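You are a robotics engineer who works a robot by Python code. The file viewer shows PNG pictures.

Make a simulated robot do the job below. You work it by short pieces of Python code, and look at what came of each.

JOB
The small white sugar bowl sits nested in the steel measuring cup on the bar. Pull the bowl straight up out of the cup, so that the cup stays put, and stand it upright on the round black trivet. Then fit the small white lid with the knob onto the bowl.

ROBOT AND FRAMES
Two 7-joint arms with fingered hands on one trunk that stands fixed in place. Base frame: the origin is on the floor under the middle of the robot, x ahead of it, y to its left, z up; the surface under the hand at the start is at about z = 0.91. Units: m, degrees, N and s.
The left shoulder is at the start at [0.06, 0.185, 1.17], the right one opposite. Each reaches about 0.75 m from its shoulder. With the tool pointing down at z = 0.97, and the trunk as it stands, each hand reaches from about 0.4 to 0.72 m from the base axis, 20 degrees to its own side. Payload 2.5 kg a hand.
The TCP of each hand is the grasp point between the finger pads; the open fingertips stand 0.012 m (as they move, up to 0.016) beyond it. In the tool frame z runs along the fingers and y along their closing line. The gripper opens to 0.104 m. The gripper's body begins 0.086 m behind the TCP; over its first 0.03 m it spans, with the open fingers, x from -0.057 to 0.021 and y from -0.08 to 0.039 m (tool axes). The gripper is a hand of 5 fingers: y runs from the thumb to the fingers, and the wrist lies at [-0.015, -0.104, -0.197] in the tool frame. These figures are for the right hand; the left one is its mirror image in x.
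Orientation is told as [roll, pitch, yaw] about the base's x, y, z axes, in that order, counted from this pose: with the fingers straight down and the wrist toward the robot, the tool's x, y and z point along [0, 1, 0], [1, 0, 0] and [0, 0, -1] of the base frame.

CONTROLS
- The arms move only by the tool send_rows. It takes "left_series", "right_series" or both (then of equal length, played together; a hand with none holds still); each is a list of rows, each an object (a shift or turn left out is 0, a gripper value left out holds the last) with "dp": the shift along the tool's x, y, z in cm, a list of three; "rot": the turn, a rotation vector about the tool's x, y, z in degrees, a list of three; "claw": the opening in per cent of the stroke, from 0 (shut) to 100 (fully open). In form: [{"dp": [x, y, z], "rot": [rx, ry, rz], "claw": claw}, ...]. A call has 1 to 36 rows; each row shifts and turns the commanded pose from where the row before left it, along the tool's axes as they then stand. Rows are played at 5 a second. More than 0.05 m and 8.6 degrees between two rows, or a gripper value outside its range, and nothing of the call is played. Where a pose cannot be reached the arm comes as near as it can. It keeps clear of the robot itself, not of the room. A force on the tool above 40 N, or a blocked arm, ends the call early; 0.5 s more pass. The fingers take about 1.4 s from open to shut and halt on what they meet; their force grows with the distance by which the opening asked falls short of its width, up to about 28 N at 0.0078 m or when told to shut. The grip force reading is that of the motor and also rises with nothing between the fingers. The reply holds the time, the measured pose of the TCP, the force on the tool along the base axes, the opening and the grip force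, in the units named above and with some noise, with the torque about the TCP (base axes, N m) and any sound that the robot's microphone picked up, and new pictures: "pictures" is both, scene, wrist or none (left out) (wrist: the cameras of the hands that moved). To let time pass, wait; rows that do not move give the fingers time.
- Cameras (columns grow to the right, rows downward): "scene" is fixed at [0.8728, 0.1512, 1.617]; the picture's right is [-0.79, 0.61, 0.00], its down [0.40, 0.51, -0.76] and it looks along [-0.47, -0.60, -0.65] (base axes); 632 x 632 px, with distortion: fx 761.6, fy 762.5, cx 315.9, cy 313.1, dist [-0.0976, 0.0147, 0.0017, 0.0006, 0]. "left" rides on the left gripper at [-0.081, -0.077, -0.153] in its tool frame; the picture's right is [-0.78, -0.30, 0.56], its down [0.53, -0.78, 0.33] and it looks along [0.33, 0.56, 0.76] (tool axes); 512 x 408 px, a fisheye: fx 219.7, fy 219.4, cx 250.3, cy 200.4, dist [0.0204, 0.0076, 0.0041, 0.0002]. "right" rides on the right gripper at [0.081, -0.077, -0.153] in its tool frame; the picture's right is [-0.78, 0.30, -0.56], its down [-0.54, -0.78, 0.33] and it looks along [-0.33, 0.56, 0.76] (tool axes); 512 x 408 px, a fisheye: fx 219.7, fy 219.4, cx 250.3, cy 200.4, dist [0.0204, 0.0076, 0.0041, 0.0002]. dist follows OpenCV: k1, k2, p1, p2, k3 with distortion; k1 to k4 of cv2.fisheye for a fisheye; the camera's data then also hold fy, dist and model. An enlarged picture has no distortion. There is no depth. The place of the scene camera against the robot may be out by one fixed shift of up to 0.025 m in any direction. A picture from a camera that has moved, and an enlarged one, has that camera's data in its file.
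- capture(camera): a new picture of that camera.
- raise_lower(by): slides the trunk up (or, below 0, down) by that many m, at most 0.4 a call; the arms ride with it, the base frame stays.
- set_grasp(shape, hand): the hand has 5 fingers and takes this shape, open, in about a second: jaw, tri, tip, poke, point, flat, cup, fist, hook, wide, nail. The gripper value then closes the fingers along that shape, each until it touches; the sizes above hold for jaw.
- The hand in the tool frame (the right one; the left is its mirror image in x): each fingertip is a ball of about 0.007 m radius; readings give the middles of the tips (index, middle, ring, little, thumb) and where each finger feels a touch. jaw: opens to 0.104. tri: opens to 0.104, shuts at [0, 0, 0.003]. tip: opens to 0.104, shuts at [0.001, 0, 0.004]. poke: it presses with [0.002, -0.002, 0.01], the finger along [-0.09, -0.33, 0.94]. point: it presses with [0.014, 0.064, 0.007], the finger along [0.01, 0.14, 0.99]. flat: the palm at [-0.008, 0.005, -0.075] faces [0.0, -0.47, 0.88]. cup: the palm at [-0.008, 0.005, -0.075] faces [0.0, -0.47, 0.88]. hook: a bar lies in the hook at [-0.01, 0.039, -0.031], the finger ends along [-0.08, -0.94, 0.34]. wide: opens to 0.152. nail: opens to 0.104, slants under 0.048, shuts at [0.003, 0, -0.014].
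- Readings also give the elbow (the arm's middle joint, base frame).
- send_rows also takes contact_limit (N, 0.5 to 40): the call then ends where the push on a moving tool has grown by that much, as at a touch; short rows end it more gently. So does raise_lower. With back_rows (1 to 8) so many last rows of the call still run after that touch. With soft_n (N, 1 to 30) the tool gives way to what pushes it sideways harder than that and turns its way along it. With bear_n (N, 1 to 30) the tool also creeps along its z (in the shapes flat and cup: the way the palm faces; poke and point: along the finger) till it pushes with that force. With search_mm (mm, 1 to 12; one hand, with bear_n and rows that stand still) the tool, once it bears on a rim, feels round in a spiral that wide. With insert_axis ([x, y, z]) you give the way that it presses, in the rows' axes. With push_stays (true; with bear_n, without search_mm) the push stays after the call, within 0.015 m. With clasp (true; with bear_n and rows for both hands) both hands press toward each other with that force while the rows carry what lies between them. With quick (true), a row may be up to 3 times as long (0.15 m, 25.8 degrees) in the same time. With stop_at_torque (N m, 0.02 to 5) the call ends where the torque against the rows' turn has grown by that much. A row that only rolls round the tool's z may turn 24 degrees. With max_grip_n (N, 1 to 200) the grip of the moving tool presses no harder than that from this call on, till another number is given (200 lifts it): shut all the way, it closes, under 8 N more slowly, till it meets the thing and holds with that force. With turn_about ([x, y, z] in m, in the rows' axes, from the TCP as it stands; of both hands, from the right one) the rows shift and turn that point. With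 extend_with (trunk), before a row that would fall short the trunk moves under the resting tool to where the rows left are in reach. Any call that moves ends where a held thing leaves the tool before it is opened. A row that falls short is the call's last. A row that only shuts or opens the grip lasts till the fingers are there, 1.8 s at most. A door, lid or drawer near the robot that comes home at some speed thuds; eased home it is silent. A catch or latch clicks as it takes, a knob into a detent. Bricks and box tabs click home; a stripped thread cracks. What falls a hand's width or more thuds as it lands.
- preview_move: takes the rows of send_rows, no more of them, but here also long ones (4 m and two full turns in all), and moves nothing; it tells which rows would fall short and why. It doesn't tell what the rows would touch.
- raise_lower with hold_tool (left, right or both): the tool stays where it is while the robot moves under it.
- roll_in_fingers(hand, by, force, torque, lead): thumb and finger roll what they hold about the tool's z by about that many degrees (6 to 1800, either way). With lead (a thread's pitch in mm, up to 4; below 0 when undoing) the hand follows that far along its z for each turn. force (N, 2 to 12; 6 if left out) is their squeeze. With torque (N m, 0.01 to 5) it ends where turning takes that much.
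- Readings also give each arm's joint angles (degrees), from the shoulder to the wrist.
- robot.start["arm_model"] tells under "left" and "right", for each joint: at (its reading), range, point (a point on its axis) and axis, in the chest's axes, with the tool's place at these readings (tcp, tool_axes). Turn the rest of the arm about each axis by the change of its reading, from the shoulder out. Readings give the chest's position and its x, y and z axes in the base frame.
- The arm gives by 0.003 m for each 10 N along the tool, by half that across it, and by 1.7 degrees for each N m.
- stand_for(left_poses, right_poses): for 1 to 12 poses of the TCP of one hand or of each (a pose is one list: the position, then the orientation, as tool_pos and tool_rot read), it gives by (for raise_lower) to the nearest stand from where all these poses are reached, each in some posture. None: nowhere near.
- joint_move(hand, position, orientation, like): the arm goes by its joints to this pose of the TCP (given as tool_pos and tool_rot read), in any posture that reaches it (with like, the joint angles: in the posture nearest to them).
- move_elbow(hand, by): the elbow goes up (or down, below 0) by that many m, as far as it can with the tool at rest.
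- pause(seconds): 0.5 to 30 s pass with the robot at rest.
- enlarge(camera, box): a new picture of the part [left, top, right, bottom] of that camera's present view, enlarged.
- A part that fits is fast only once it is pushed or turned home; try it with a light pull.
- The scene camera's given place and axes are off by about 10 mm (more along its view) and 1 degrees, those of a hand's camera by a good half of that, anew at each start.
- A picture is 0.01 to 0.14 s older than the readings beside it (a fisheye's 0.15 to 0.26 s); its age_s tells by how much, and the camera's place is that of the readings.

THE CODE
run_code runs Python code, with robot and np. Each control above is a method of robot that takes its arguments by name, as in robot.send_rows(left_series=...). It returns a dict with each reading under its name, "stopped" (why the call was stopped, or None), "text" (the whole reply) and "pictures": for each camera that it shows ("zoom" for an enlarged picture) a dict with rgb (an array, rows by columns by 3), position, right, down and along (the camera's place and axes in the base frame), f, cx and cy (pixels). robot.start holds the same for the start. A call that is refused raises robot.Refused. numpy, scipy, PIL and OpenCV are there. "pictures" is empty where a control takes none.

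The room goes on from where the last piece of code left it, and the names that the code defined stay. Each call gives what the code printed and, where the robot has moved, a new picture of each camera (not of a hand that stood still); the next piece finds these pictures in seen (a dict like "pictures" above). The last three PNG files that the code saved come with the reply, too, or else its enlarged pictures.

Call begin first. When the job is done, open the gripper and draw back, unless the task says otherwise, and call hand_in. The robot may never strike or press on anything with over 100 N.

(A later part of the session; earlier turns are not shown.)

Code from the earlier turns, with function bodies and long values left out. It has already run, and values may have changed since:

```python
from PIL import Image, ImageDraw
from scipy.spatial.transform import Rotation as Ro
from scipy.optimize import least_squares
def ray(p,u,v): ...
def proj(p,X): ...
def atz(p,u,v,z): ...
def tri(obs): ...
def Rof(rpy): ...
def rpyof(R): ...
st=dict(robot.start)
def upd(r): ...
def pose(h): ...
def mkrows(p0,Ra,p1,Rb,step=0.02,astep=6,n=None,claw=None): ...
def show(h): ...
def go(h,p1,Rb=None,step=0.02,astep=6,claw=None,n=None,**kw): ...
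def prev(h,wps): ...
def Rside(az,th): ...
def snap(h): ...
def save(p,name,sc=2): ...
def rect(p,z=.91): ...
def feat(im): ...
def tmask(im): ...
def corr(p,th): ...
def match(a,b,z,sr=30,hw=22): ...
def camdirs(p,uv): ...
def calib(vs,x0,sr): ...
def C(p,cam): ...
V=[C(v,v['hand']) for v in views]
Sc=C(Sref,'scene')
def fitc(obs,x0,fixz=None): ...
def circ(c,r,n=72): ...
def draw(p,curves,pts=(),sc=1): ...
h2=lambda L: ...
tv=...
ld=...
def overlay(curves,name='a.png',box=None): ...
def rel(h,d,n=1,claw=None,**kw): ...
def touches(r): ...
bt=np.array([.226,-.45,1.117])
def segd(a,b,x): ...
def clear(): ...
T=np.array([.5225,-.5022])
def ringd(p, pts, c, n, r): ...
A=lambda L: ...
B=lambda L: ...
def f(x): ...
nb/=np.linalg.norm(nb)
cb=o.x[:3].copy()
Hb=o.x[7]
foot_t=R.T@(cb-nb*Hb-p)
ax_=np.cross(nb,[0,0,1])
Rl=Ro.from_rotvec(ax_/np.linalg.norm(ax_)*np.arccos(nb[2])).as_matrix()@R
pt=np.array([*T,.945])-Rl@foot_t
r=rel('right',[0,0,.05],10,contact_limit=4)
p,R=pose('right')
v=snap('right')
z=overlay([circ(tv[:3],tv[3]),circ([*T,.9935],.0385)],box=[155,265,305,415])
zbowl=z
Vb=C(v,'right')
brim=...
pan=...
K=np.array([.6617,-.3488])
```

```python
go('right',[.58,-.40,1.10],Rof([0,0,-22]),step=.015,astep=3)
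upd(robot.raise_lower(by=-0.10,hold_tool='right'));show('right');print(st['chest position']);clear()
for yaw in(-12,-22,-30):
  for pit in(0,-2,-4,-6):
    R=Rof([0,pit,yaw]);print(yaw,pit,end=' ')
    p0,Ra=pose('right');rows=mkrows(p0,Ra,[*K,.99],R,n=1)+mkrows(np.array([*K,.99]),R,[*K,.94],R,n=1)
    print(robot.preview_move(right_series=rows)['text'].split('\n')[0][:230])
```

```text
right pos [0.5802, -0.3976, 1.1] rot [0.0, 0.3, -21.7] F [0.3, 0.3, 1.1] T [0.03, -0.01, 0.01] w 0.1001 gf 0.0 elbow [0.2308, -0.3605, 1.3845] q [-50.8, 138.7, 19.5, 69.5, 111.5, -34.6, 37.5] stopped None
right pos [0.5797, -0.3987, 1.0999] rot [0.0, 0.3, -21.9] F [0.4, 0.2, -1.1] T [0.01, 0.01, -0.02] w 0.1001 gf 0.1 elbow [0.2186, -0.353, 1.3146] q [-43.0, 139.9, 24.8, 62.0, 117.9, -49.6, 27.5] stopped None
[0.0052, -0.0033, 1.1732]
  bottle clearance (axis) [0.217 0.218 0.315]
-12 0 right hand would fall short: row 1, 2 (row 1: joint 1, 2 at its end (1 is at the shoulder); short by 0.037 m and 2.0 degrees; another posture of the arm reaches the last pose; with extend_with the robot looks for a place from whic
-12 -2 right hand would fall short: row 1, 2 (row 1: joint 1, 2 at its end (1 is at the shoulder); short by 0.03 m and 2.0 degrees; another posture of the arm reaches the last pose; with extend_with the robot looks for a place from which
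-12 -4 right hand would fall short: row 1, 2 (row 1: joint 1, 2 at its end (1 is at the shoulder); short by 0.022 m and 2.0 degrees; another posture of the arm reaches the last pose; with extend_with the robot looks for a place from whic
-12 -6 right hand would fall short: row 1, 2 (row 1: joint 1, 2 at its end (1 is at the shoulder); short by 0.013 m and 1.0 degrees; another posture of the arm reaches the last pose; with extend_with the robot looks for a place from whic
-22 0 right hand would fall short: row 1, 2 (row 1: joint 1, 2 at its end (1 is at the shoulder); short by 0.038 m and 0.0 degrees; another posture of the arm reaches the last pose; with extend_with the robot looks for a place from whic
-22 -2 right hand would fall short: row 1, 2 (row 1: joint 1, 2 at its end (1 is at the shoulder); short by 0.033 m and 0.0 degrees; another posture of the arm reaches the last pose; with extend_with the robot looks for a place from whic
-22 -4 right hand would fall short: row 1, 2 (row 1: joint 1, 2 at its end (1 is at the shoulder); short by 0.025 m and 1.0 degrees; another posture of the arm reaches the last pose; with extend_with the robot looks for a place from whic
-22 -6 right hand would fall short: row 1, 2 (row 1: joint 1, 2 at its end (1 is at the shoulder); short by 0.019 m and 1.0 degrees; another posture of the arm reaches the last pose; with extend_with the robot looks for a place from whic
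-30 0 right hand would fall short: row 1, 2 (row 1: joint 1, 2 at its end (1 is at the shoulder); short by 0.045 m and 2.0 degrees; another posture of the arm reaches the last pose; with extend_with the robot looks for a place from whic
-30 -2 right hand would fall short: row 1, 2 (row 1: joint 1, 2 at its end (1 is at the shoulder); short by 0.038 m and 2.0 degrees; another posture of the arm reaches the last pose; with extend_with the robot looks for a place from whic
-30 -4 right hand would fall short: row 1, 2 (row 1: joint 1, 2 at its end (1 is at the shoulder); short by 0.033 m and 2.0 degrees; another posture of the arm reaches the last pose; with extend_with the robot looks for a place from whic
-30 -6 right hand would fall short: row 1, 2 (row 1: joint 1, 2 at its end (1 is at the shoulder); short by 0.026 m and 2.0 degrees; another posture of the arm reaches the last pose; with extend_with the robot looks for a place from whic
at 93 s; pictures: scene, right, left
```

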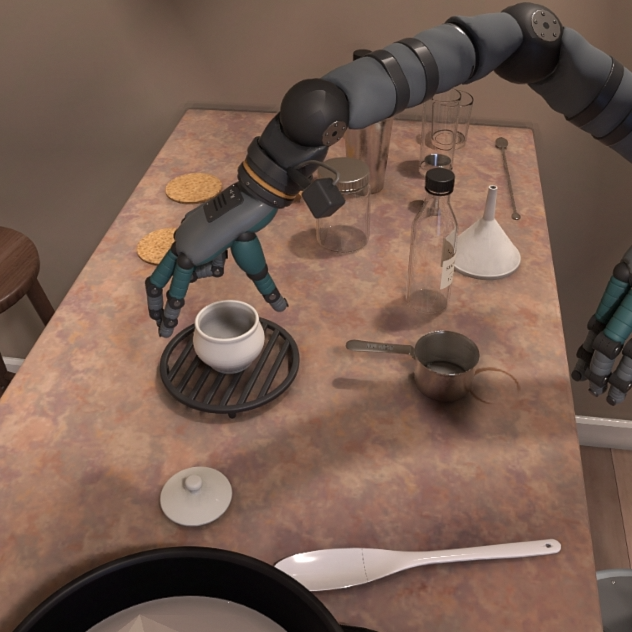

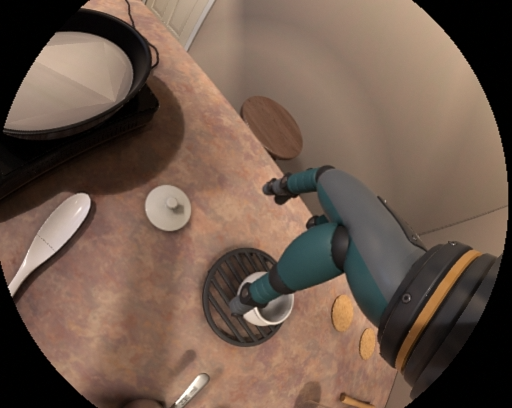

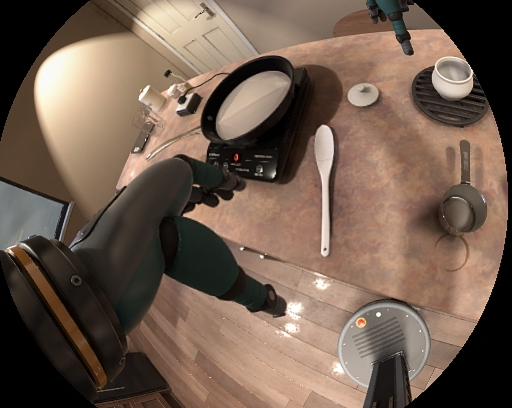

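```python
am=robot.start['arm_model']['right'];q0=np.array(am['at']);PT=np.array(am['point']);AX=np.array(am['axis']);AX/=np.linalg.norm(AX,axis=1)[:,None];RG=np.array(am['range'])
def fk(q,chest=None):
    ch=np.array(st['chest position'] if chest is None else chest);Ca=np.array(st['chest axes']).T
    R=np.eye(3);t=np.zeros(3);pts=[]
    for i in range(7):
        pts.append(R@PT[i]+t);Ri=Ro.from_rotvec(AX[i]*np.radians(q[i]-q0[i])).as_matrix()
        t=t+R@(PT[i]-Ri@PT[i]);R=R@Ri
    p=R@np.array(am['tcp'])+t;Rt=R@np.array(am['tool_axes']).T
    return ch+Ca@p,Ca@Rt,ch+np.array(pts)@Ca.T
print(fk(st['right_joint angles'])[0],st['right_tool_pos'])
def ik(p,R,qi,chest=None,w=.002):
    qi=np.array(qi,float)
    def f(q):
        a,b,_=fk(q,chest);return np.r_[(a-p)*1000,Ro.from_matrix(b.T@R).as_rotvec()*300,(q-qi)*w]
    o=least_squares(f,np.clip(qi,RG[:,0]+2.1,RG[:,1]-2.1),bounds=(RG[:,0]+2,RG[:,1]-2));return o.x,np.linalg.norm(o.fun[:6])
def clr(q,chest=None):
    p,R,J=fk(q,chest);return min(segd(J[1],J[3],bt),segd(J[3],J[5],bt))
for qi in([90,20,-90,20,90,-60,0],[110,25,-120,20,120,-40,0],[90,10,0,20,0,-60,0]):
  for pit in(0,-2,-4):
    for yaw in(-15,-25):
      q,e=ik(np.r_[K,.941],Rof([0,pit,yaw]),qi);print(pit,yaw,q.round(0),round(e,1),fk(q)[2][3],round(clr(q),3))
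  q,e=ik(np.r_[T,1.02],Rof([0,-2,-25]),q);print('  bowl',q.round(0),round(e,1),fk(q)[2][3],round(clr(q),3))
```

```text
[ 0.5773 -0.3973  1.1039] [0.5797, -0.3987, 1.0999]
0 -15 [ 87.  31. -94.  29.  83. -49.  17.] 0.0 [ 0.3037 -0.3071  1.1588] 0.168
0 -25 [ 88.  29. -97.  30.  77. -52.  33.] 0.0 [ 0.3066 -0.3014  1.1617] 0.175
-2 -15 [ 87.  34. -94.  36.  79. -47.  23.] 0.0 [ 0.2961 -0.3211  1.1588] 0.153
-2 -25 [ 88.  32. -97.  37.  72. -51.  39.] 0.0 [ 0.3002 -0.314   1.1618] 0.161
-4 -15 [ 87.  37. -95.  41.  76. -46.  27.] 0.0 [ 0.2896 -0.3317  1.158 ] 0.14
-4 -25 [ 88.  35. -97.  42.  68. -50.  44.] 0.0 [ 0.2947 -0.3237  1.1606] 0.15
  bowl [ 98.  72. -92.  69.  74. -60.  26.] 0.0 [ 0.1631 -0.4366  1.1863] 0.076
0 -15 [  95.   28. -130.   29.  116.  -41.   15.] 0.0 [ 0.308  -0.2987  1.183 ] 0.184
0 -25 [  97.   25. -136.   30.  112.  -42.   32.] 0.0 [ 0.3117 -0.2894  1.1889] 0.195
-2 -15 [  98.   30. -133.   36.  114.  -37.   21.] 0.0 [ 0.3026 -0.3085  1.1925] 0.178
-2 -25 [ 100.   27. -140.   37.  109.  -38.   39.] 0.0 [ 0.3078 -0.2965  1.199 ] 0.191
-4 -15 [ 100.   31. -137.   41.  111.  -32.   26.] 0.0 [ 0.2985 -0.3149  1.2003] 0.174
-4 -25 [ 102.   28. -143.   42.  105.  -35.   45.] 0.0 [ 0.3048 -0.3008  1.2072] 0.19
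  bowl [ 132.   65. -145.   69.   94.  -46.   28.] 0.0 [ 0.165  -0.426   1.2436] 0.119
0 -15 [ 71.  16.   4.  29.   3. -64.  -2.] 0.0 [ 0.3134 -0.2636  1.1094] 0.204
0 -25 [ 71.  15.   2.  30.  -4. -65.  12.] 0.0 [ 0.3148 -0.2559  1.1059] 0.211
-2 -15 [ 67.  16.   5.  36.   3. -65.  -1.] 0.0 [ 0.3085 -0.2632  1.0919] 0.204
-2 -25 [ 67.  15.   3.  37.  -4. -66.  12.] 0.0 [ 0.3102 -0.2548  1.0895] 0.211
-4 -15 [ 64.  16.   5.  41.   3. -65.  -1.] 0.0 [ 0.3036 -0.2626  1.078 ] 0.204
-4 -25 [ 64.  14.   3.  42.  -5. -67.  12.] 0.0 [ 0.3056 -0.2535  1.0762] 0.213
  bowl [ 55.  35.  19.  69.  11. -92.  -9.] 0.0 [ 0.2509 -0.3448  1.0619] 0.101
at 93 s; pictures: none, as the robot has not moved
```

```python
upd(robot.raise_lower(by=0.115));show('right');print(st['chest position'])
qa=np.array(st['right_joint angles']);Pj=np.array([.58,-.38,1.26]);Rj=Rof([0,0,-20])
qb,e=ik(Pj,Rj,[100,45,-115,60,100,-55,25]);print(qb.round(0),e)
for s in np.linspace(0,1,11):
    q=qa+s*(qb-qa);p,R,J=fk(q);print(p,R[:,2].round(2),J[3],round(clr(q),3))
```

```text
right pos [0.5805, -0.3988, 1.2143] rot [0.1, 0.4, -21.9] F [-0.2, 0.1, 0.3] T [-0.03, -0.02, 0.0] w 0.1001 gf 0.0 elbow [0.2184, -0.3541, 1.4278] q [-43.0, 139.9, 25.1, 61.7, 117.8, -50.0, 27.3] stopped None
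[0.005, -0.0025, 1.2855]
[ 125.   47. -115.   57.   92.  -71.   28.] 2.785156751316742e-05
[ 0.5771 -0.3969  1.2178] [-0. -0. -1.] [ 0.22   -0.3523  1.4278] 0.31
[ 0.51   -0.5205  1.2656] [ 0.08 -0.02 -1.  ] [ 0.1587 -0.3875  1.4367] 0.315
[ 0.4315 -0.604   1.2608] [ 0.13  0.04 -0.99] [ 0.1048 -0.4162  1.4194] 0.311
[ 0.374  -0.6424  1.2128] [ 0.17  0.15 -0.97] [ 0.0689 -0.4375  1.3826] 0.289
[ 0.356  -0.6381  1.1464] [ 0.18  0.3  -0.94] [ 0.0577 -0.4506  1.3372] 0.249
[ 0.3773 -0.6002  1.0891] [ 0.16  0.43 -0.89] [ 0.0717 -0.4553  1.2958] 0.201
[ 0.4243 -0.5422  1.06  ] [ 0.09  0.52 -0.85] [ 0.1057 -0.4517  1.2698] 0.16
[ 0.4791 -0.4796  1.0657] [ 0.01  0.52 -0.85] [ 0.1499 -0.4403  1.2668] 0.15
[ 0.5281 -0.4262  1.1037] [-0.06  0.43 -0.9 ] [ 0.1926 -0.422   1.2889] 0.175
[ 0.5635 -0.3917  1.1693] [-0.06  0.25 -0.97] [ 0.2221 -0.3979  1.3329] 0.222
[ 0.58 -0.38  1.26] [ 0.  0. -1.] [ 0.2299 -0.3691  1.391 ] 0.28
at 95 s; pictures: scene, right, left
```

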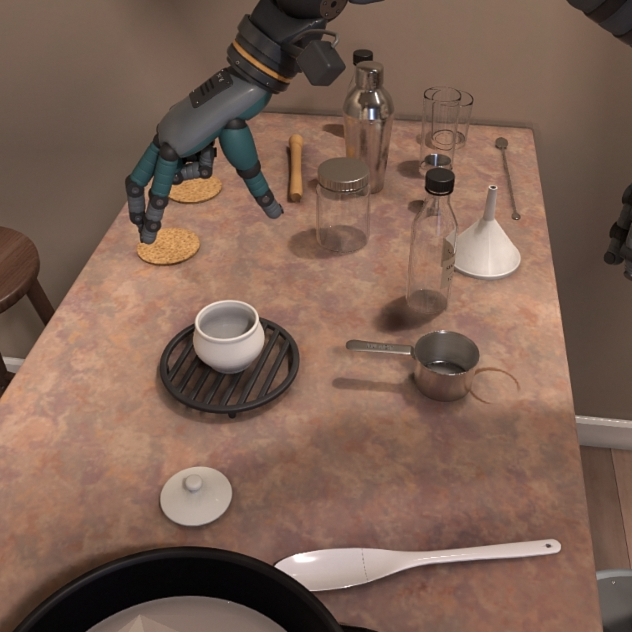

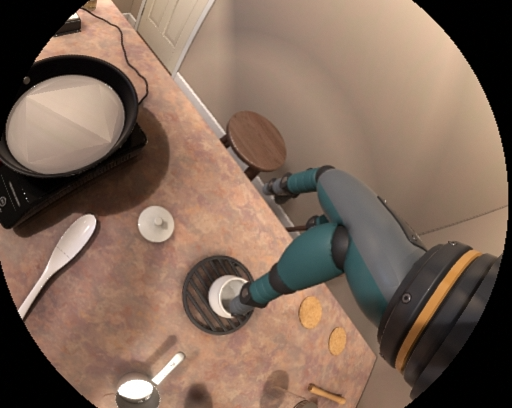

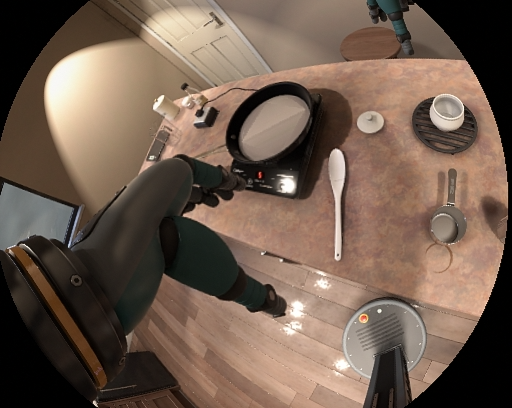

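```python
def ik1(p,R,qi,j1):
    qi=np.array(qi,float)
    def f(q):
        a,b,_=fk(q);return np.r_[(a-p)*1000,Ro.from_matrix(b.T@R).as_rotvec()*300,(q-qi)*.002,q[0]-j1]
    o=least_squares(f,np.clip(qi,RG[:,0]+2.1,RG[:,1]-2.1),bounds=(RG[:,0]+2,RG[:,1]-2));return o.x,np.linalg.norm(o.fun[:6])
plan=[];q=qa.copy()
# elbow lateral at the middle of the change
qm,e=ik(np.array([.40,-.42,1.25]),Rof([0,0,-15]),[30,90,0,90,90,-70,20],w=.002);print(qm.round(0),e)
for j1,P_ in((-20,[.45,-.44,1.24]),(10,[.40,-.44,1.24]),(40,[.39,-.43,1.24]),(70,[.40,-.42,1.24]),(95,[.44,-.41,1.24]),(115,[.52,-.39,1.24])):
    qn,e=ik1(np.array(P_),Rof([0,0,-15]),q,j1)
    mids=[fk(q+s*(qn-q)) for s in np.linspace(0,1,7)]
    print(qn.round(0),round(e,2),'minz',round(min(m[0][2] for m in mids),3),'elbow',mids[-1][2][3],'clr',round(min(clr(q+s*(qn-q)) for s in np.linspace(0,1,7)),3))
    plan.append((P_,qn));q=qn
```

```text
[ 19. 104.   5. 102.  92. -76.  28.] 6.459733821410563e-05
[-20. 104.  39.  89.  89. -74.  23.] 0.0 minz 1.218 elbow [ 0.1038 -0.4434  1.3545] clr 0.264
[ 10.  92.  21. 100.  82. -87.  23.] 0.0 minz 1.24 elbow [ 0.0772 -0.4544  1.3063] clr 0.239
[ 40.  95. -10. 104.  84. -85.  26.] 0.0 minz 1.24 elbow [ 0.0651 -0.4543  1.3124] clr 0.239
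[ 70.  87. -35. 104.  79. -92.  27.] 0.0 minz 1.237 elbow [ 0.0894 -0.4542  1.2928] clr 0.222
[ 95.  80. -62.  97.  76. -90.  28.] 0.0 minz 1.237 elbow [ 0.1252 -0.4478  1.3002] clr 0.209
[115.  65. -92.  79.  79. -79.  29.] 0.0 minz 1.234 elbow [ 0.1825 -0.421   1.3406] clr 0.207
at 95 s; pictures: none, as the robot has not moved
```

```python
for P_,qn in plan:
    try: r=upd(robot.joint_move(hand='right',position=list(P_),orientation=[0,0,-15],like=[float(a) for a in qn]))
    except robot.Refused as ex: print('refused',ex);break
    show('right');clear()
    if r['stopped'] or np.abs(np.array(st['right_joint angles'])-qn).max()>25: print('deviates');break
```

```text
right pos [0.4499, -0.4389, 1.2397] rot [-0.1, 0.1, -15.1] F [-0.5, 0.2, 0.0] T [0.04, -0.01, 0.02] w 0.1001 gf 0.0 elbow [0.1, -0.445, 1.3535] q [-19.1, 104.7, 38.9, 89.6, 89.4, -74.7, 23.9] stopped None
  bottle clearance (axis) [0.265 0.265 0.256]
right pos [0.4003, -0.4389, 1.2405] rot [0.2, 0.1, -14.8] F [0.1, 0.7, 0.4] T [0.02, -0.02, 0.0] w 0.1001 gf 0.0 elbow [0.0753, -0.457, 1.3042] q [4.7, 91.8, 27.7, 100.3, 82.1, -87.7, 23.7] stopped None
  bottle clearance (axis) [0.24  0.238 0.214]
right pos [0.3891, -0.4296, 1.2396] rot [0.1, 0.2, -14.8] F [-0.2, 0.3, -1.0] T [0.02, 0.02, -0.01] w 0.1001 gf 0.1 elbow [0.0629, -0.4548, 1.3145] q [36.5, 95.0, -5.5, 103.9, 85.0, -86.0, 26.2] stopped None
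  bottle clearance (axis) [0.255 0.252 0.205]
right pos [0.3996, -0.4197, 1.24] rot [0.1, 0.0, -14.9] F [-0.1, 1.0, -0.5] T [0.0, -0.03, 0.01] w 0.1001 gf 0.1 elbow [0.0894, -0.4538, 1.2919] q [61.1, 87.0, -25.3, 104.4, 78.6, -92.6, 27.5] stopped None
  bottle clearance (axis) [0.222 0.222 0.215]
right pos [0.4391, -0.4093, 1.2389] rot [0.0, 0.0, -14.8] F [-0.3, 0.4, -0.7] T [0.01, -0.05, 0.01] w 0.1001 gf 0.0 elbow [0.1292, -0.449, 1.2915] q [83.2, 78.9, -48.4, 98.2, 73.8, -92.9, 28.1] stopped None
  bottle clearance (axis) [0.2   0.2   0.249]
right pos [0.5192, -0.3895, 1.2401] rot [-0.1, 0.0, -14.8] F [-0.1, 0.0, 0.4] T [-0.02, -0.03, 0.05] w 0.1001 gf 0.0 elbow [0.1797, -0.4216, 1.3334] q [111.4, 65.0, -86.3, 80.3, 76.6, -82.0, 28.7] stopped None
  bottle clearance (axis) [0.223 0.223 0.323]
at 106 s; pictures: scene, right
```

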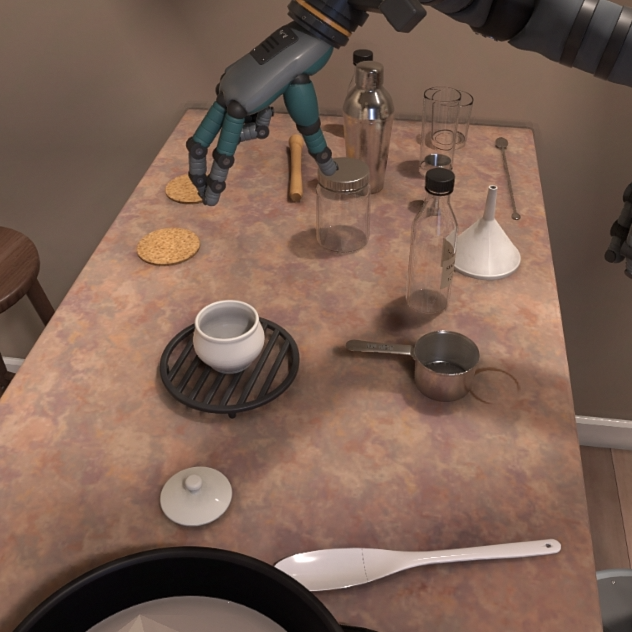

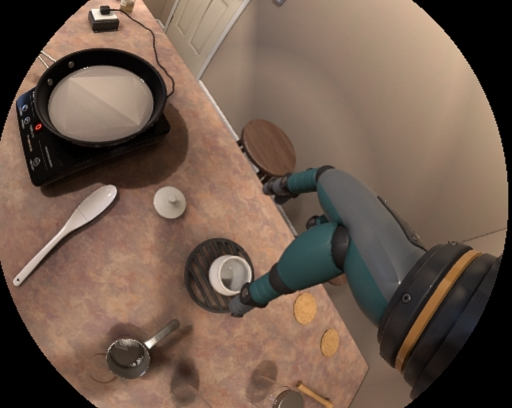

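```python
Rk=Rof([0,0,-20])
prev('right',[([.62,-.36,1.16],Rk),([*K,1.13],Rk),([*K,1.06],Rk)])
go('right',[.62,-.36,1.16],Rk,step=.02,astep=3,claw=42);clear()
go('right',[*K,1.13],Rk,step=.012);clear()
upd(robot.raise_lower(by=-0.11));show('right');clear();print(st['chest position'])
prev('right',[([*K,.99],Rk),([*K,.94],Rk)])
v=snap('right');show('right');print(st['right_fingertips'])
z=overlay([circ(ld[:3],ld[3]),circ([*K,.941],.0097,24)],box=[110,390,270,550])
```

```text
every row is in reach
right fingertips at the last pose, as now bent (base frame): [[0.721, -0.361, 1.057], [0.715, -0.378, 1.056], [0.648, -0.371, 1.115], [0.643, -0.381, 1.122], [0.607, -0.329, 1.059]]
right pos [0.6204, -0.3614, 1.16] rot [0.0, -0.1, -20.0] F [0.6, 0.6, -0.4] T [0.02, 0.01, -0.01] w 0.0438 gf 0.1 elbow [0.2604, -0.3624, 1.3177] q [98.8, 45.9, -89.3, 56.7, 71.4, -67.4, 33.4] stopped None
  bottle clearance (axis) [0.222 0.222 0.383]
right pos [0.6618, -0.3492, 1.1297] rot [-0.1, 0.2, -20.2] F [-0.6, 0.0, 0.2] T [0.02, 0.03, 0.0] w 0.0439 gf 0.0 elbow [0.2974, -0.3083, 1.3039] q [94.2, 31.9, -87.4, 33.4, 73.2, -61.2, 24.7] stopped None
  bottle clearance (axis) [0.245 0.245 0.411]
right pos [0.6613, -0.3471, 1.0209] rot [0.0, 0.2, -20.2] F [-0.1, -0.1, -0.3] T [-0.01, 0.01, 0.03] w 0.0439 gf 0.0 elbow [0.2986, -0.3086, 1.1962] q [95.4, 31.7, -90.6, 33.0, 75.9, -60.7, 24.7] stopped None
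  bottle clearance (axis) [0.178 0.178 0.37 ]
[0.0055, -0.0017, 1.1758]
every row is in reach
right fingertips at the last pose, as now bent (base frame): [[0.693, -0.351, 0.935], [0.687, -0.368, 0.935], [0.648, -0.371, 0.994], [0.643, -0.381, 1.001], [0.635, -0.34, 0.936]]
right pos [0.6612, -0.3481, 1.0193] rot [-0.1, 0.2, -20.2] F [-0.2, 0.5, 0.2] T [0.02, -0.01, 0.03] w 0.0439 gf 0.0 elbow [0.2972, -0.31, 1.197] q [95.3, 31.6, -90.6, 32.9, 75.9, -60.6, 24.6] stopped None
[[0.0095, 0.0292, 0.0047], [-0.0088, 0.0289, 0.0048], [-0.025, -0.0072, -0.0548], [-0.0361, -0.0076, -0.062], [-0.0001, -0.0303, 0.0029]]
at 113 s; pictures: scene, right, left, a.png, b.png
```

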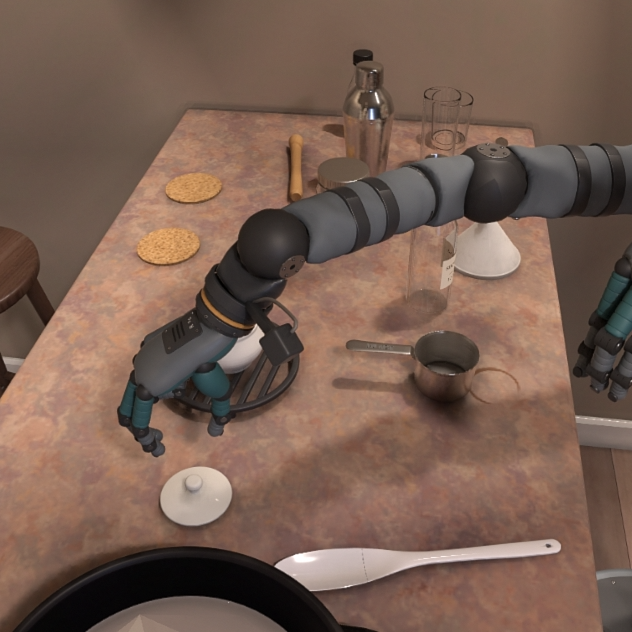

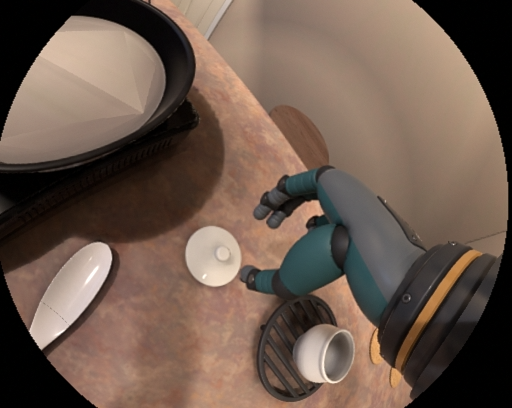

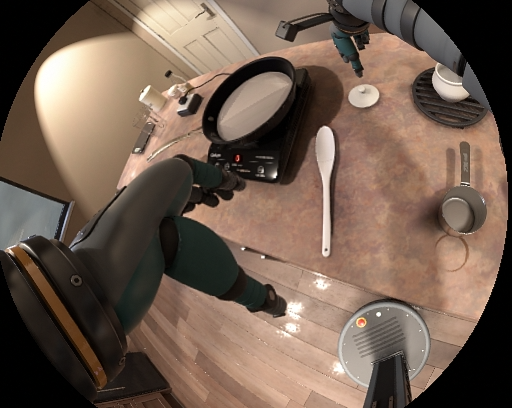

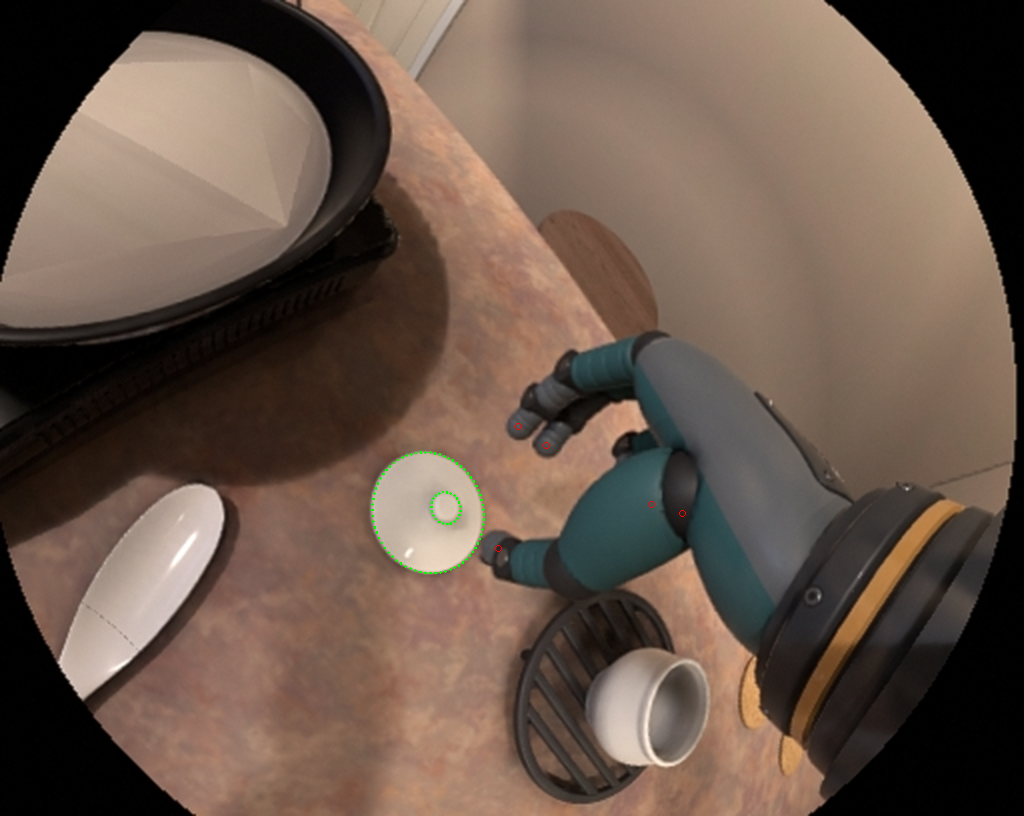

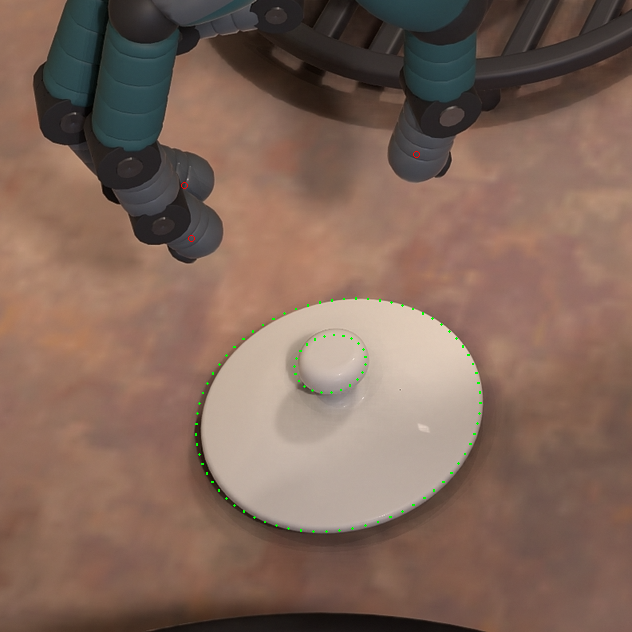

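```python
Kg=np.array([.6607,-.3483])
go('right',[*Kg,.965],Rk,step=.008,contact_limit=3);clear()
go('right',[*Kg,.9455],Rk,step=.004,contact_limit=2)
r=upd(robot.pause(seconds=.8));show('right');touches(r);print(r['right_mean force'])
def two(curves,sbox,wbox=[185,170,315,300],name='a.png'):
    p,R=pose('right');tp=p+np.array(st['right_fingertips'])@R.T
    a=C(robot.enlarge(camera='scene',box=sbox)['pictures']['zoom'],'scene');b=C(robot.enlarge(camera='right',box=wbox)['pictures']['zoom'],'right')
    im=Image.new('RGB',(632+512,632));im.paste(draw(a,curves,tp),(0,0));im.paste(draw(b,curves,tp),(632,0));im.save(name);return a,b
a,b=two([circ(ld[:3],ld[3]),circ([*K,.9415],.0095,24)],[135,425,255,545])
```

```text
right pos [0.6619, -0.347, 0.9649] rot [-0.1, 0.1, -20.2] F [0.0, 0.3, -0.4] T [0.03, 0.01, -0.03] w 0.0439 gf 0.0 elbow [0.2985, -0.3119, 1.1701] q [88.8, 32.8, -90.2, 35.3, 73.5, -54.8, 28.0] stopped None
  bottle clearance (axis) [0.165 0.165 0.359]
right pos [0.6618, -0.3487, 0.9444] rot [0.5, 0.0, -19.7] F [0.3, -0.7, 0.6] T [-0.02, 0.02, -0.01] w 0.0439 gf 0.0 elbow [0.2967, -0.315, 1.1594] q [86.2, 32.6, -89.3, 34.0, 73.9, -52.1, 26.9] stopped None
right pos [0.6619, -0.3488, 0.9446] rot [0.5, 0.0, -19.7] F [-1.1, -0.2, 0.0] T [0.01, 0.03, -0.01] w 0.0439 gf 0.2 elbow [0.2967, -0.315, 1.1594] q [86.2, 32.6, -89.3, 34.0, 73.9, -52.1, 26.9] stopped None
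['right_fingertips: [[0.0095, 0.0292, 0.0047], [-0.0088, 0.0289, 0.0048], [-0.025, -0.0072, -0.0548], [-0.0361, -0.0076, -0.062], [-0.0001, -0.0303, 0.0029]]']
[-0.04, 0.15, -0.02]
at 118 s; pictures: scene, right, a.png
```

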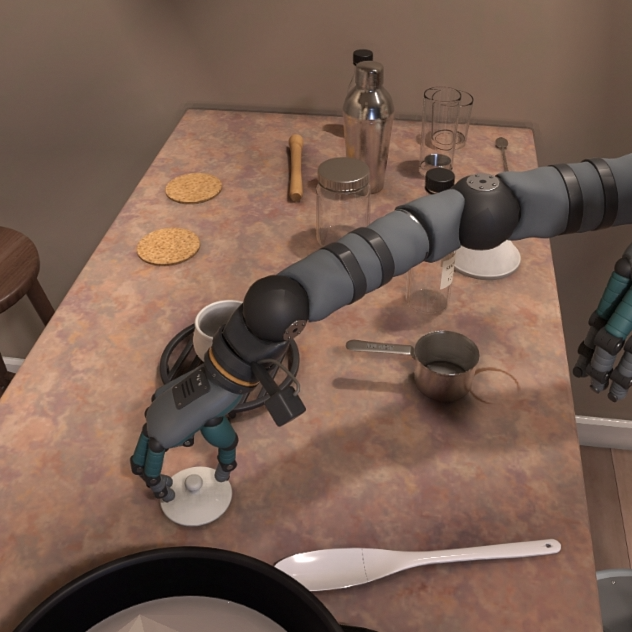

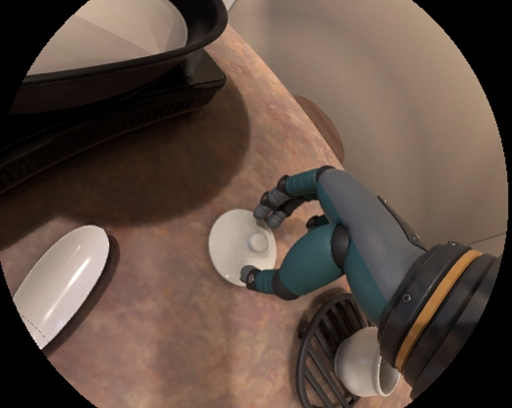

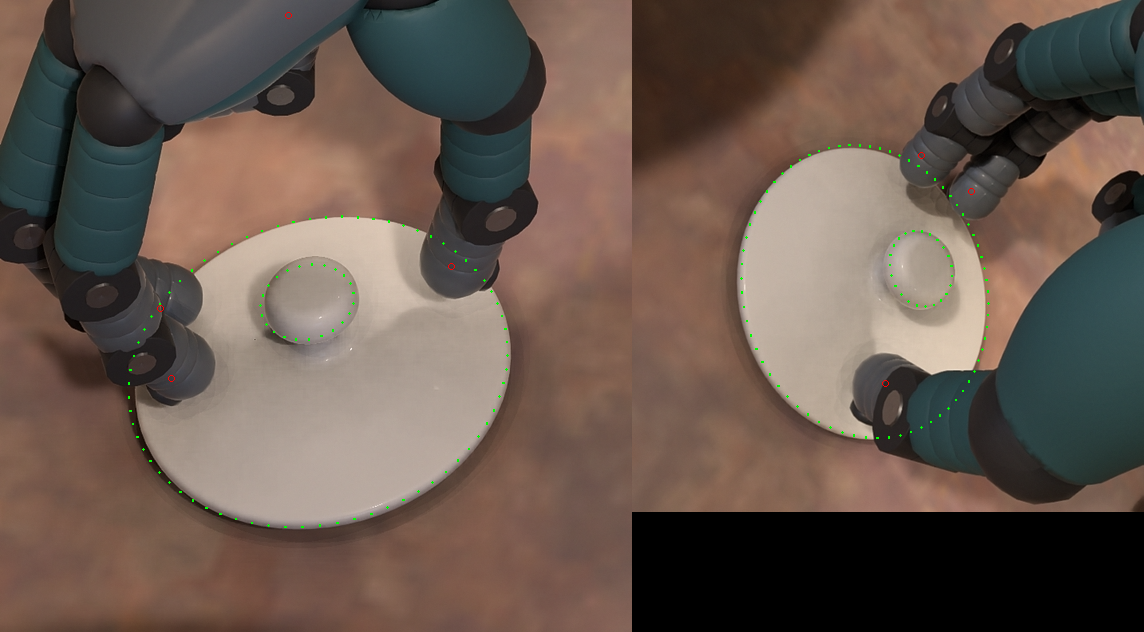

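```python
r=upd(robot.send_rows(right_series=[{'claw':c} for c in(34,28,23,19,16,12,6,0,0)],max_grip_n=6));show('right');touches(r)
r=upd(robot.pause(seconds=.8));show('right');touches(r);print(r['right_mean force'])
pg,Rg=pose('right')
a,b=two([circ(ld[:3],ld[3])],[135,425,255,545],name='a.png')
r=rel('right',[0,0,.012],6);touches(r)
r=upd(robot.pause(seconds=.8));show('right');touches(r);print(r['right_mean force'])
p,R=pose('right')
a,b=two([circ(ld[:3]+p-pg,ld[3])],[135,425,255,545],name='b.png')
```

```text
right pos [0.6622, -0.3492, 0.9458] rot [0.5, 0.0, -19.7] F [0.8, 1.0, 0.6] T [-0.01, 0.02, -0.03] w 0.0172 gf 6.1 elbow [0.2995, -0.3124, 1.1595] q [86.3, 32.5, -89.2, 33.8, 73.9, -52.2, 26.7] stopped None
['right_fingertips: [[0.0081, 0.0146, 0.0043], [-0.0093, 0.0143, 0.003], [-0.025, -0.0063, -0.0636], [-0.0361, -0.0071, -0.0699], [0.0, -0.0138, 0.002]]', 'right_touch: [[0.0065, 0.0108, 0.0035], [-0.0051, 0.0103, 0.0027], -, -, [-0.0007, -0.008, 0.0023]]']
right pos [0.6621, -0.3492, 0.9458] rot [0.5, 0.0, -19.7] F [-0.3, -0.5, 1.1] T [-0.01, -0.03, 0.01] w 0.015 gf 5.9 elbow [0.2995, -0.3124, 1.1595] q [86.3, 32.5, -89.2, 33.8, 73.9, -52.2, 26.7] stopped None
['right_fingertips: [[0.0091, 0.0143, 0.0041], [-0.0087, 0.0138, 0.0029], [-0.0255, -0.005, -0.0645], [-0.0375, -0.0054, -0.0694], [-0.0002, -0.0134, 0.0027]]', 'right_touch: [[0.0063, 0.0097, 0.0046], [-0.0064, 0.0094, 0.003], -, -, [0.0003, -0.0077, 0.0022]]']
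[-0.35, 0.09, -0.18]
right pos [0.6612, -0.3493, 0.9562] rot [0.5, 0.0, -19.7] F [0.4, -0.4, -0.9] T [0.01, -0.02, -0.01] w 0.015 gf 5.9 elbow [0.298, -0.3186, 1.1666] q [87.5, 33.1, -89.0, 35.0, 73.6, -53.7, 26.9] stopped None
['right_fingertips: [[0.0091, 0.0143, 0.0041], [-0.0087, 0.0138, 0.0029], [-0.0255, -0.005, -0.0645], [-0.0375, -0.0054, -0.0694], [-0.0002, -0.0146, 0.0027]]', 'right_touch: [[0.0061, 0.0096, 0.0034], [-0.0059, 0.0096, 0.0022], -, -, [0.0002, -0.008, 0.0034]]']
right pos [0.6613, -0.3493, 0.9561] rot [0.5, 0.0, -19.7] F [0.0, 0.2, -0.6] T [-0.03, -0.02, -0.01] w 0.015 gf 5.8 elbow [0.298, -0.3186, 1.1666] q [87.5, 33.1, -89.0, 34.9, 73.7, -53.7, 26.8] stopped None
['right_fingertips: [[0.0091, 0.0143, 0.0041], [-0.0087, 0.0138, 0.0029], [-0.0255, -0.005, -0.0645], [-0.0375, -0.0054, -0.0694], [-0.0002, -0.0146, 0.0027]]', 'right_touch: [[0.0064, 0.0093, 0.0046], [-0.0066, 0.0093, 0.0025], -, -, [-0.0003, -0.0079, 0.0027]]']
[-0.18, 0.16, -0.5]
at 125 s; pictures: scene, right, a.png, b.png
```

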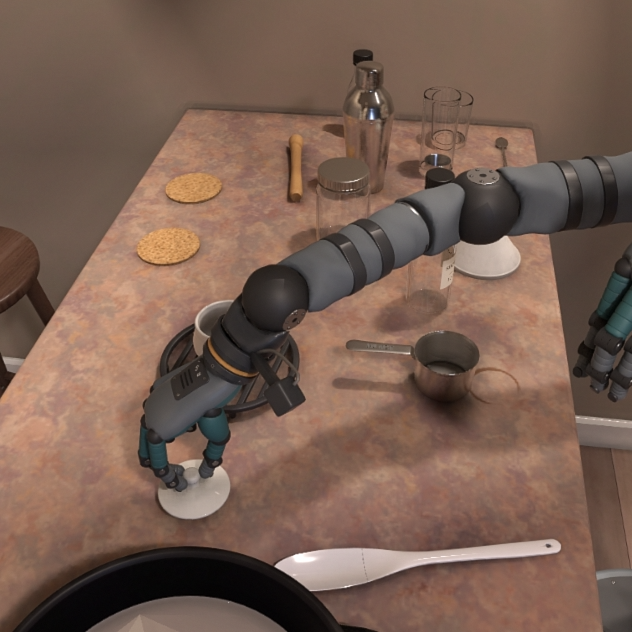

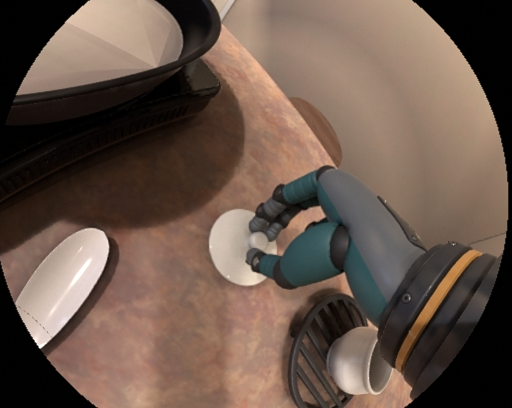

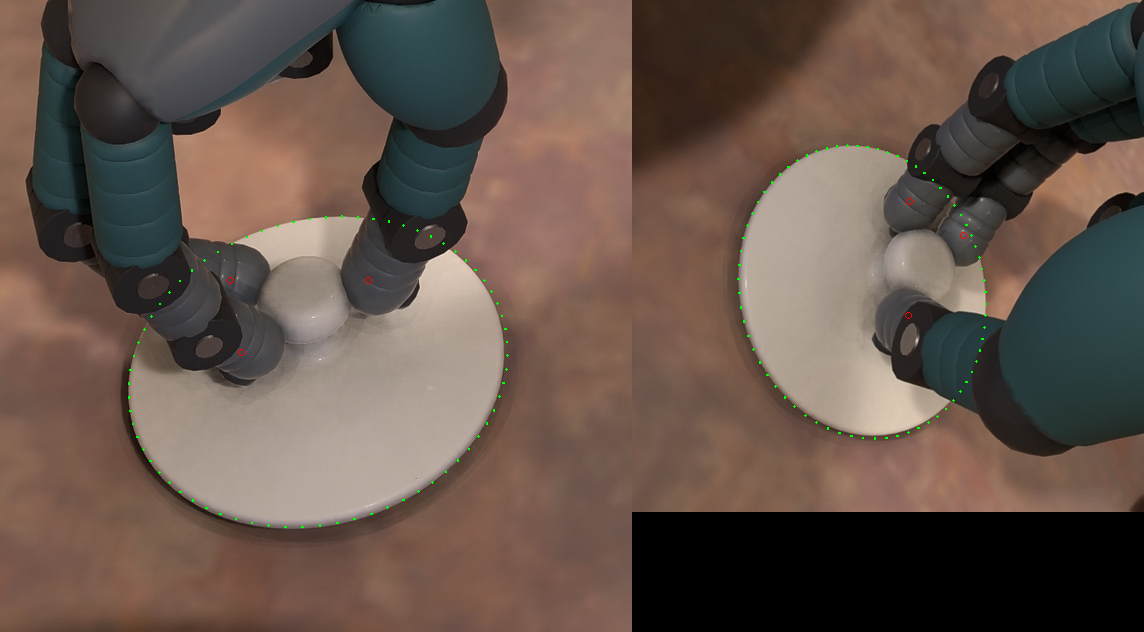

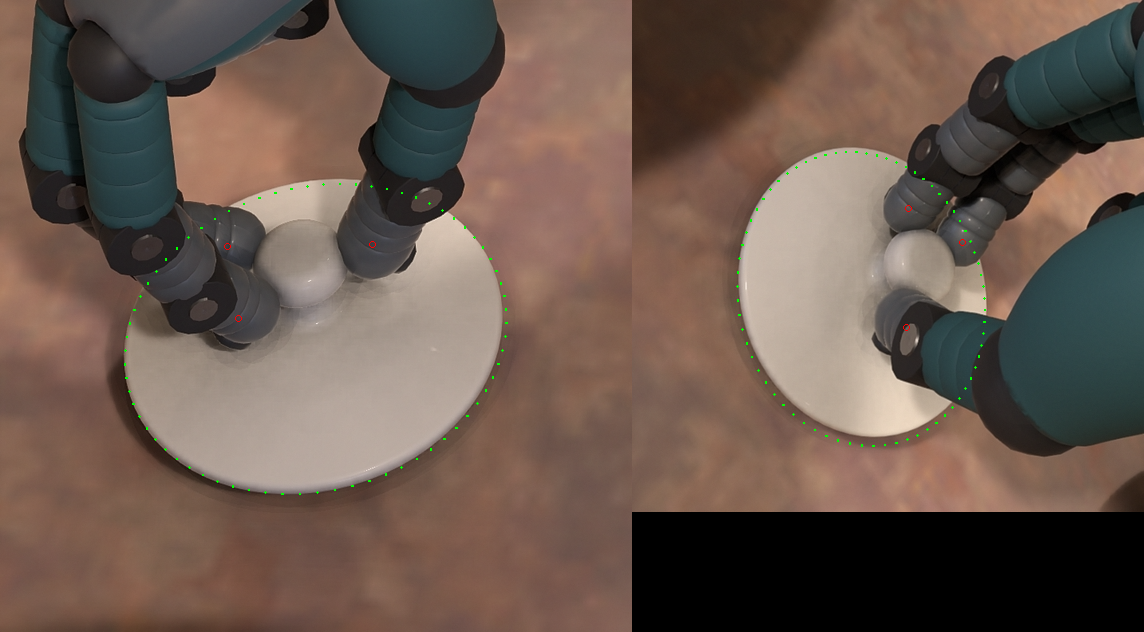

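```python
r=upd(robot.raise_lower(by=0.112));show('right');touches(r);clear()
B_=brim[:2].copy();Rk2=Rof([0.3,0,-28])
prev('right',[([.60,-.42,1.07],Rk),([*B_,1.06],Rk2),([*B_,1.015],Rk2)])
for wp,R in(([.61,-.405,1.07],Rof([.3,0,-23])),([.565,-.455,1.065],Rof([.3,0,-26])),([*B_,1.055],Rk2)):
    r=go('right',wp,R,step=.008,astep=2)
    if clear()<.11 or r['stopped']: break
r=upd(robot.pause(seconds=.8));show('right');touches(r)
p,R=pose('right');lid_t=Rg.T@(ld[:3]-pg);print(lid_t)
a,b=two([circ(p+R@lid_t,ld[3]),circ(brim[:3],brim[3])],[160,235,300,375],[170,170,320,320],name='b.png')
```

```text
right pos [0.6619, -0.3498, 1.068] rot [0.5, 0.0, -19.7] F [-0.4, -0.7, -1.0] T [-0.01, 0.01, 0.02] w 0.015 gf 6.1 elbow [0.2952, -0.3186, 1.2792] q [88.1, 33.3, -91.2, 35.3, 75.2, -53.1, 27.3] stopped None
['right_fingertips: [[0.0091, 0.0143, 0.0041], [-0.0087, 0.0138, 0.0029], [-0.0255, -0.005, -0.0645], [-0.0375, -0.0054, -0.0694], [-0.0002, -0.0146, 0.0027]]', 'right_touch: [[0.0065, 0.0106, 0.0035], [-0.0061, 0.0088, 0.002], -, -, [0.0002, -0.0081, 0.0031]]']
  bottle clearance (axis) [0.22  0.22  0.383]
every row is in reach
right fingertips at the last pose, as now bent (base frame): [[0.537, -0.5, 1.013], [0.529, -0.516, 1.014], [0.504, -0.521, 1.082], [0.499, -0.532, 1.087], [0.509, -0.495, 1.015]]
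right pos [0.6101, -0.4049, 1.0716] rot [-0.1, 0.0, -22.8] F [0.0, -0.6, -1.0] T [0.04, 0.0, -0.02] w 0.015 gf 5.8 elbow [0.2435, -0.3808, 1.2852] q [88.8, 51.0, -91.7, 57.0, 70.1, -55.4, 35.8] stopped None
  bottle clearance (axis) [0.183 0.183 0.328]
right pos [0.562, -0.453, 1.0639] rot [0.4, -0.2, -26.5] F [-0.9, 0.8, -1.2] T [0.03, 0.04, 0.02] w 0.015 gf 6.0 elbow [0.2007, -0.4162, 1.2794] q [87.0, 62.7, -90.8, 66.5, 68.5, -54.7, 38.0] stopped None
  bottle clearance (axis) [0.168 0.164 0.276]
right pos [0.5243, -0.5032, 1.0566] rot [0.7, 0.2, -27.7] F [0.1, -0.2, -0.2] T [0.01, -0.01, -0.01] w 0.015 gf 5.7 elbow [0.1677, -0.4355, 1.278] q [84.5, 71.0, -89.4, 68.2, 71.6, -51.9, 32.3] stopped None
  bottle clearance (axis) [0.172 0.155 0.24 ]
right pos [0.5242, -0.5032, 1.0564] rot [0.6, 0.2, -27.7] F [0.5, 0.1, 0.0] T [0.0, 0.01, -0.03] w 0.015 gf 5.7 elbow [0.1677, -0.4355, 1.278] q [84.5, 71.0, -89.4, 68.2, 71.6, -51.9, 32.3] stopped None
['right_fingertips: [[0.0091, 0.0143, 0.0041], [-0.0087, 0.0138, 0.0029], [-0.0255, -0.005, -0.0645], [-0.0375, -0.0054, -0.0694], [-0.0002, -0.0146, 0.0027]]', 'right_touch: [[0.0063, 0.0105, 0.0037], [-0.0055, 0.0093, 0.0024], -, -, [0.0004, -0.0082, 0.0034]]']
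[ 0.0002 -0.0005  0.0256]
at 135 s; pictures: scene, right, left, b.png
```

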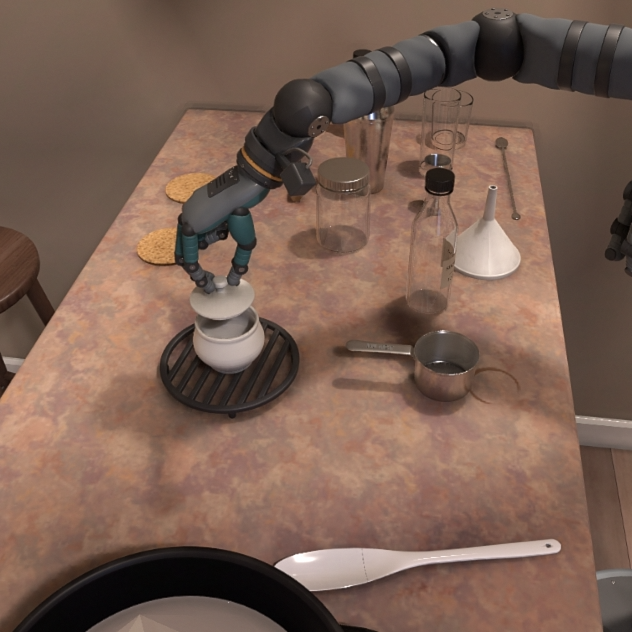

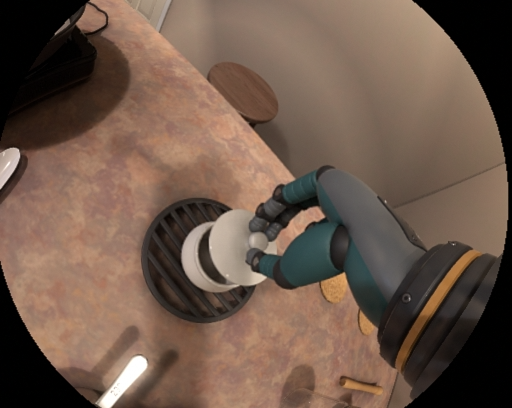

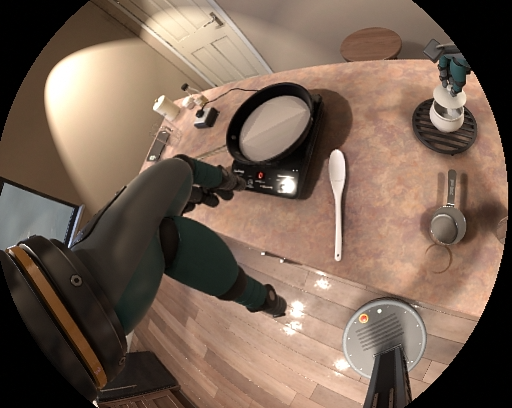

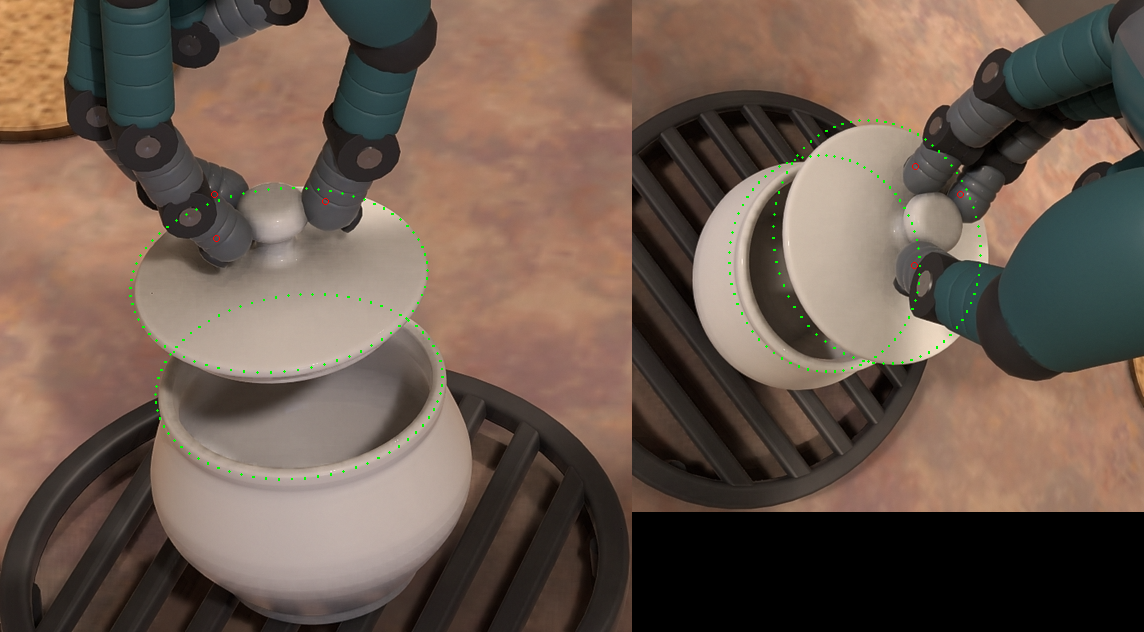

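```python
p,R=pose('right');tg=np.r_[B_,1.035]-np.r_[(R@lid_t)[:2],0];print(tg)
r=rel('right',tg-p,8,contact_limit=2);clear()
r=upd(robot.pause(seconds=.8));show('right');touches(r)
p,R=pose('right');print('lid centre',p+R@lid_t,'bowl',brim)
a,b=two([],[178,265,278,365],[190,190,300,300],name='b.png')
```

```text
[ 0.5221 -0.5024  1.035 ]
right pos [0.5205, -0.5036, 1.035] rot [0.6, 0.2, -27.8] F [0.2, 0.3, 0.2] T [-0.01, 0.0, -0.01] w 0.015 gf 6.3 elbow [0.1678, -0.4333, 1.2757] q [81.1, 70.7, -90.7, 67.8, 71.0, -47.6, 34.2] stopped None
  bottle clearance (axis) [0.17  0.147 0.227]
right pos [0.5205, -0.5034, 1.0351] rot [0.6, 0.2, -27.7] F [1.5, 0.4, -0.4] T [0.01, 0.0, 0.02] w 0.015 gf 5.7 elbow [0.1678, -0.4333, 1.2757] q [81.1, 70.7, -90.7, 67.9, 71.0, -47.6, 34.2] stopped None
['right_fingertips: [[0.0091, 0.0143, 0.0041], [-0.0087, 0.0138, 0.0029], [-0.0255, -0.005, -0.0645], [-0.0375, -0.0054, -0.0694], [-0.0002, -0.0146, 0.0027]]', 'right_touch: [[0.0058, 0.0097, 0.0034], [-0.0058, 0.0095, 0.0027], -, -, [-0.0013, -0.0078, 0.0033]]']
lid centre [ 0.5202 -0.5027  1.0095] bowl [ 0.5218 -0.5018  0.9932  0.0389]
at 138 s; pictures: scene, right, b.png
```

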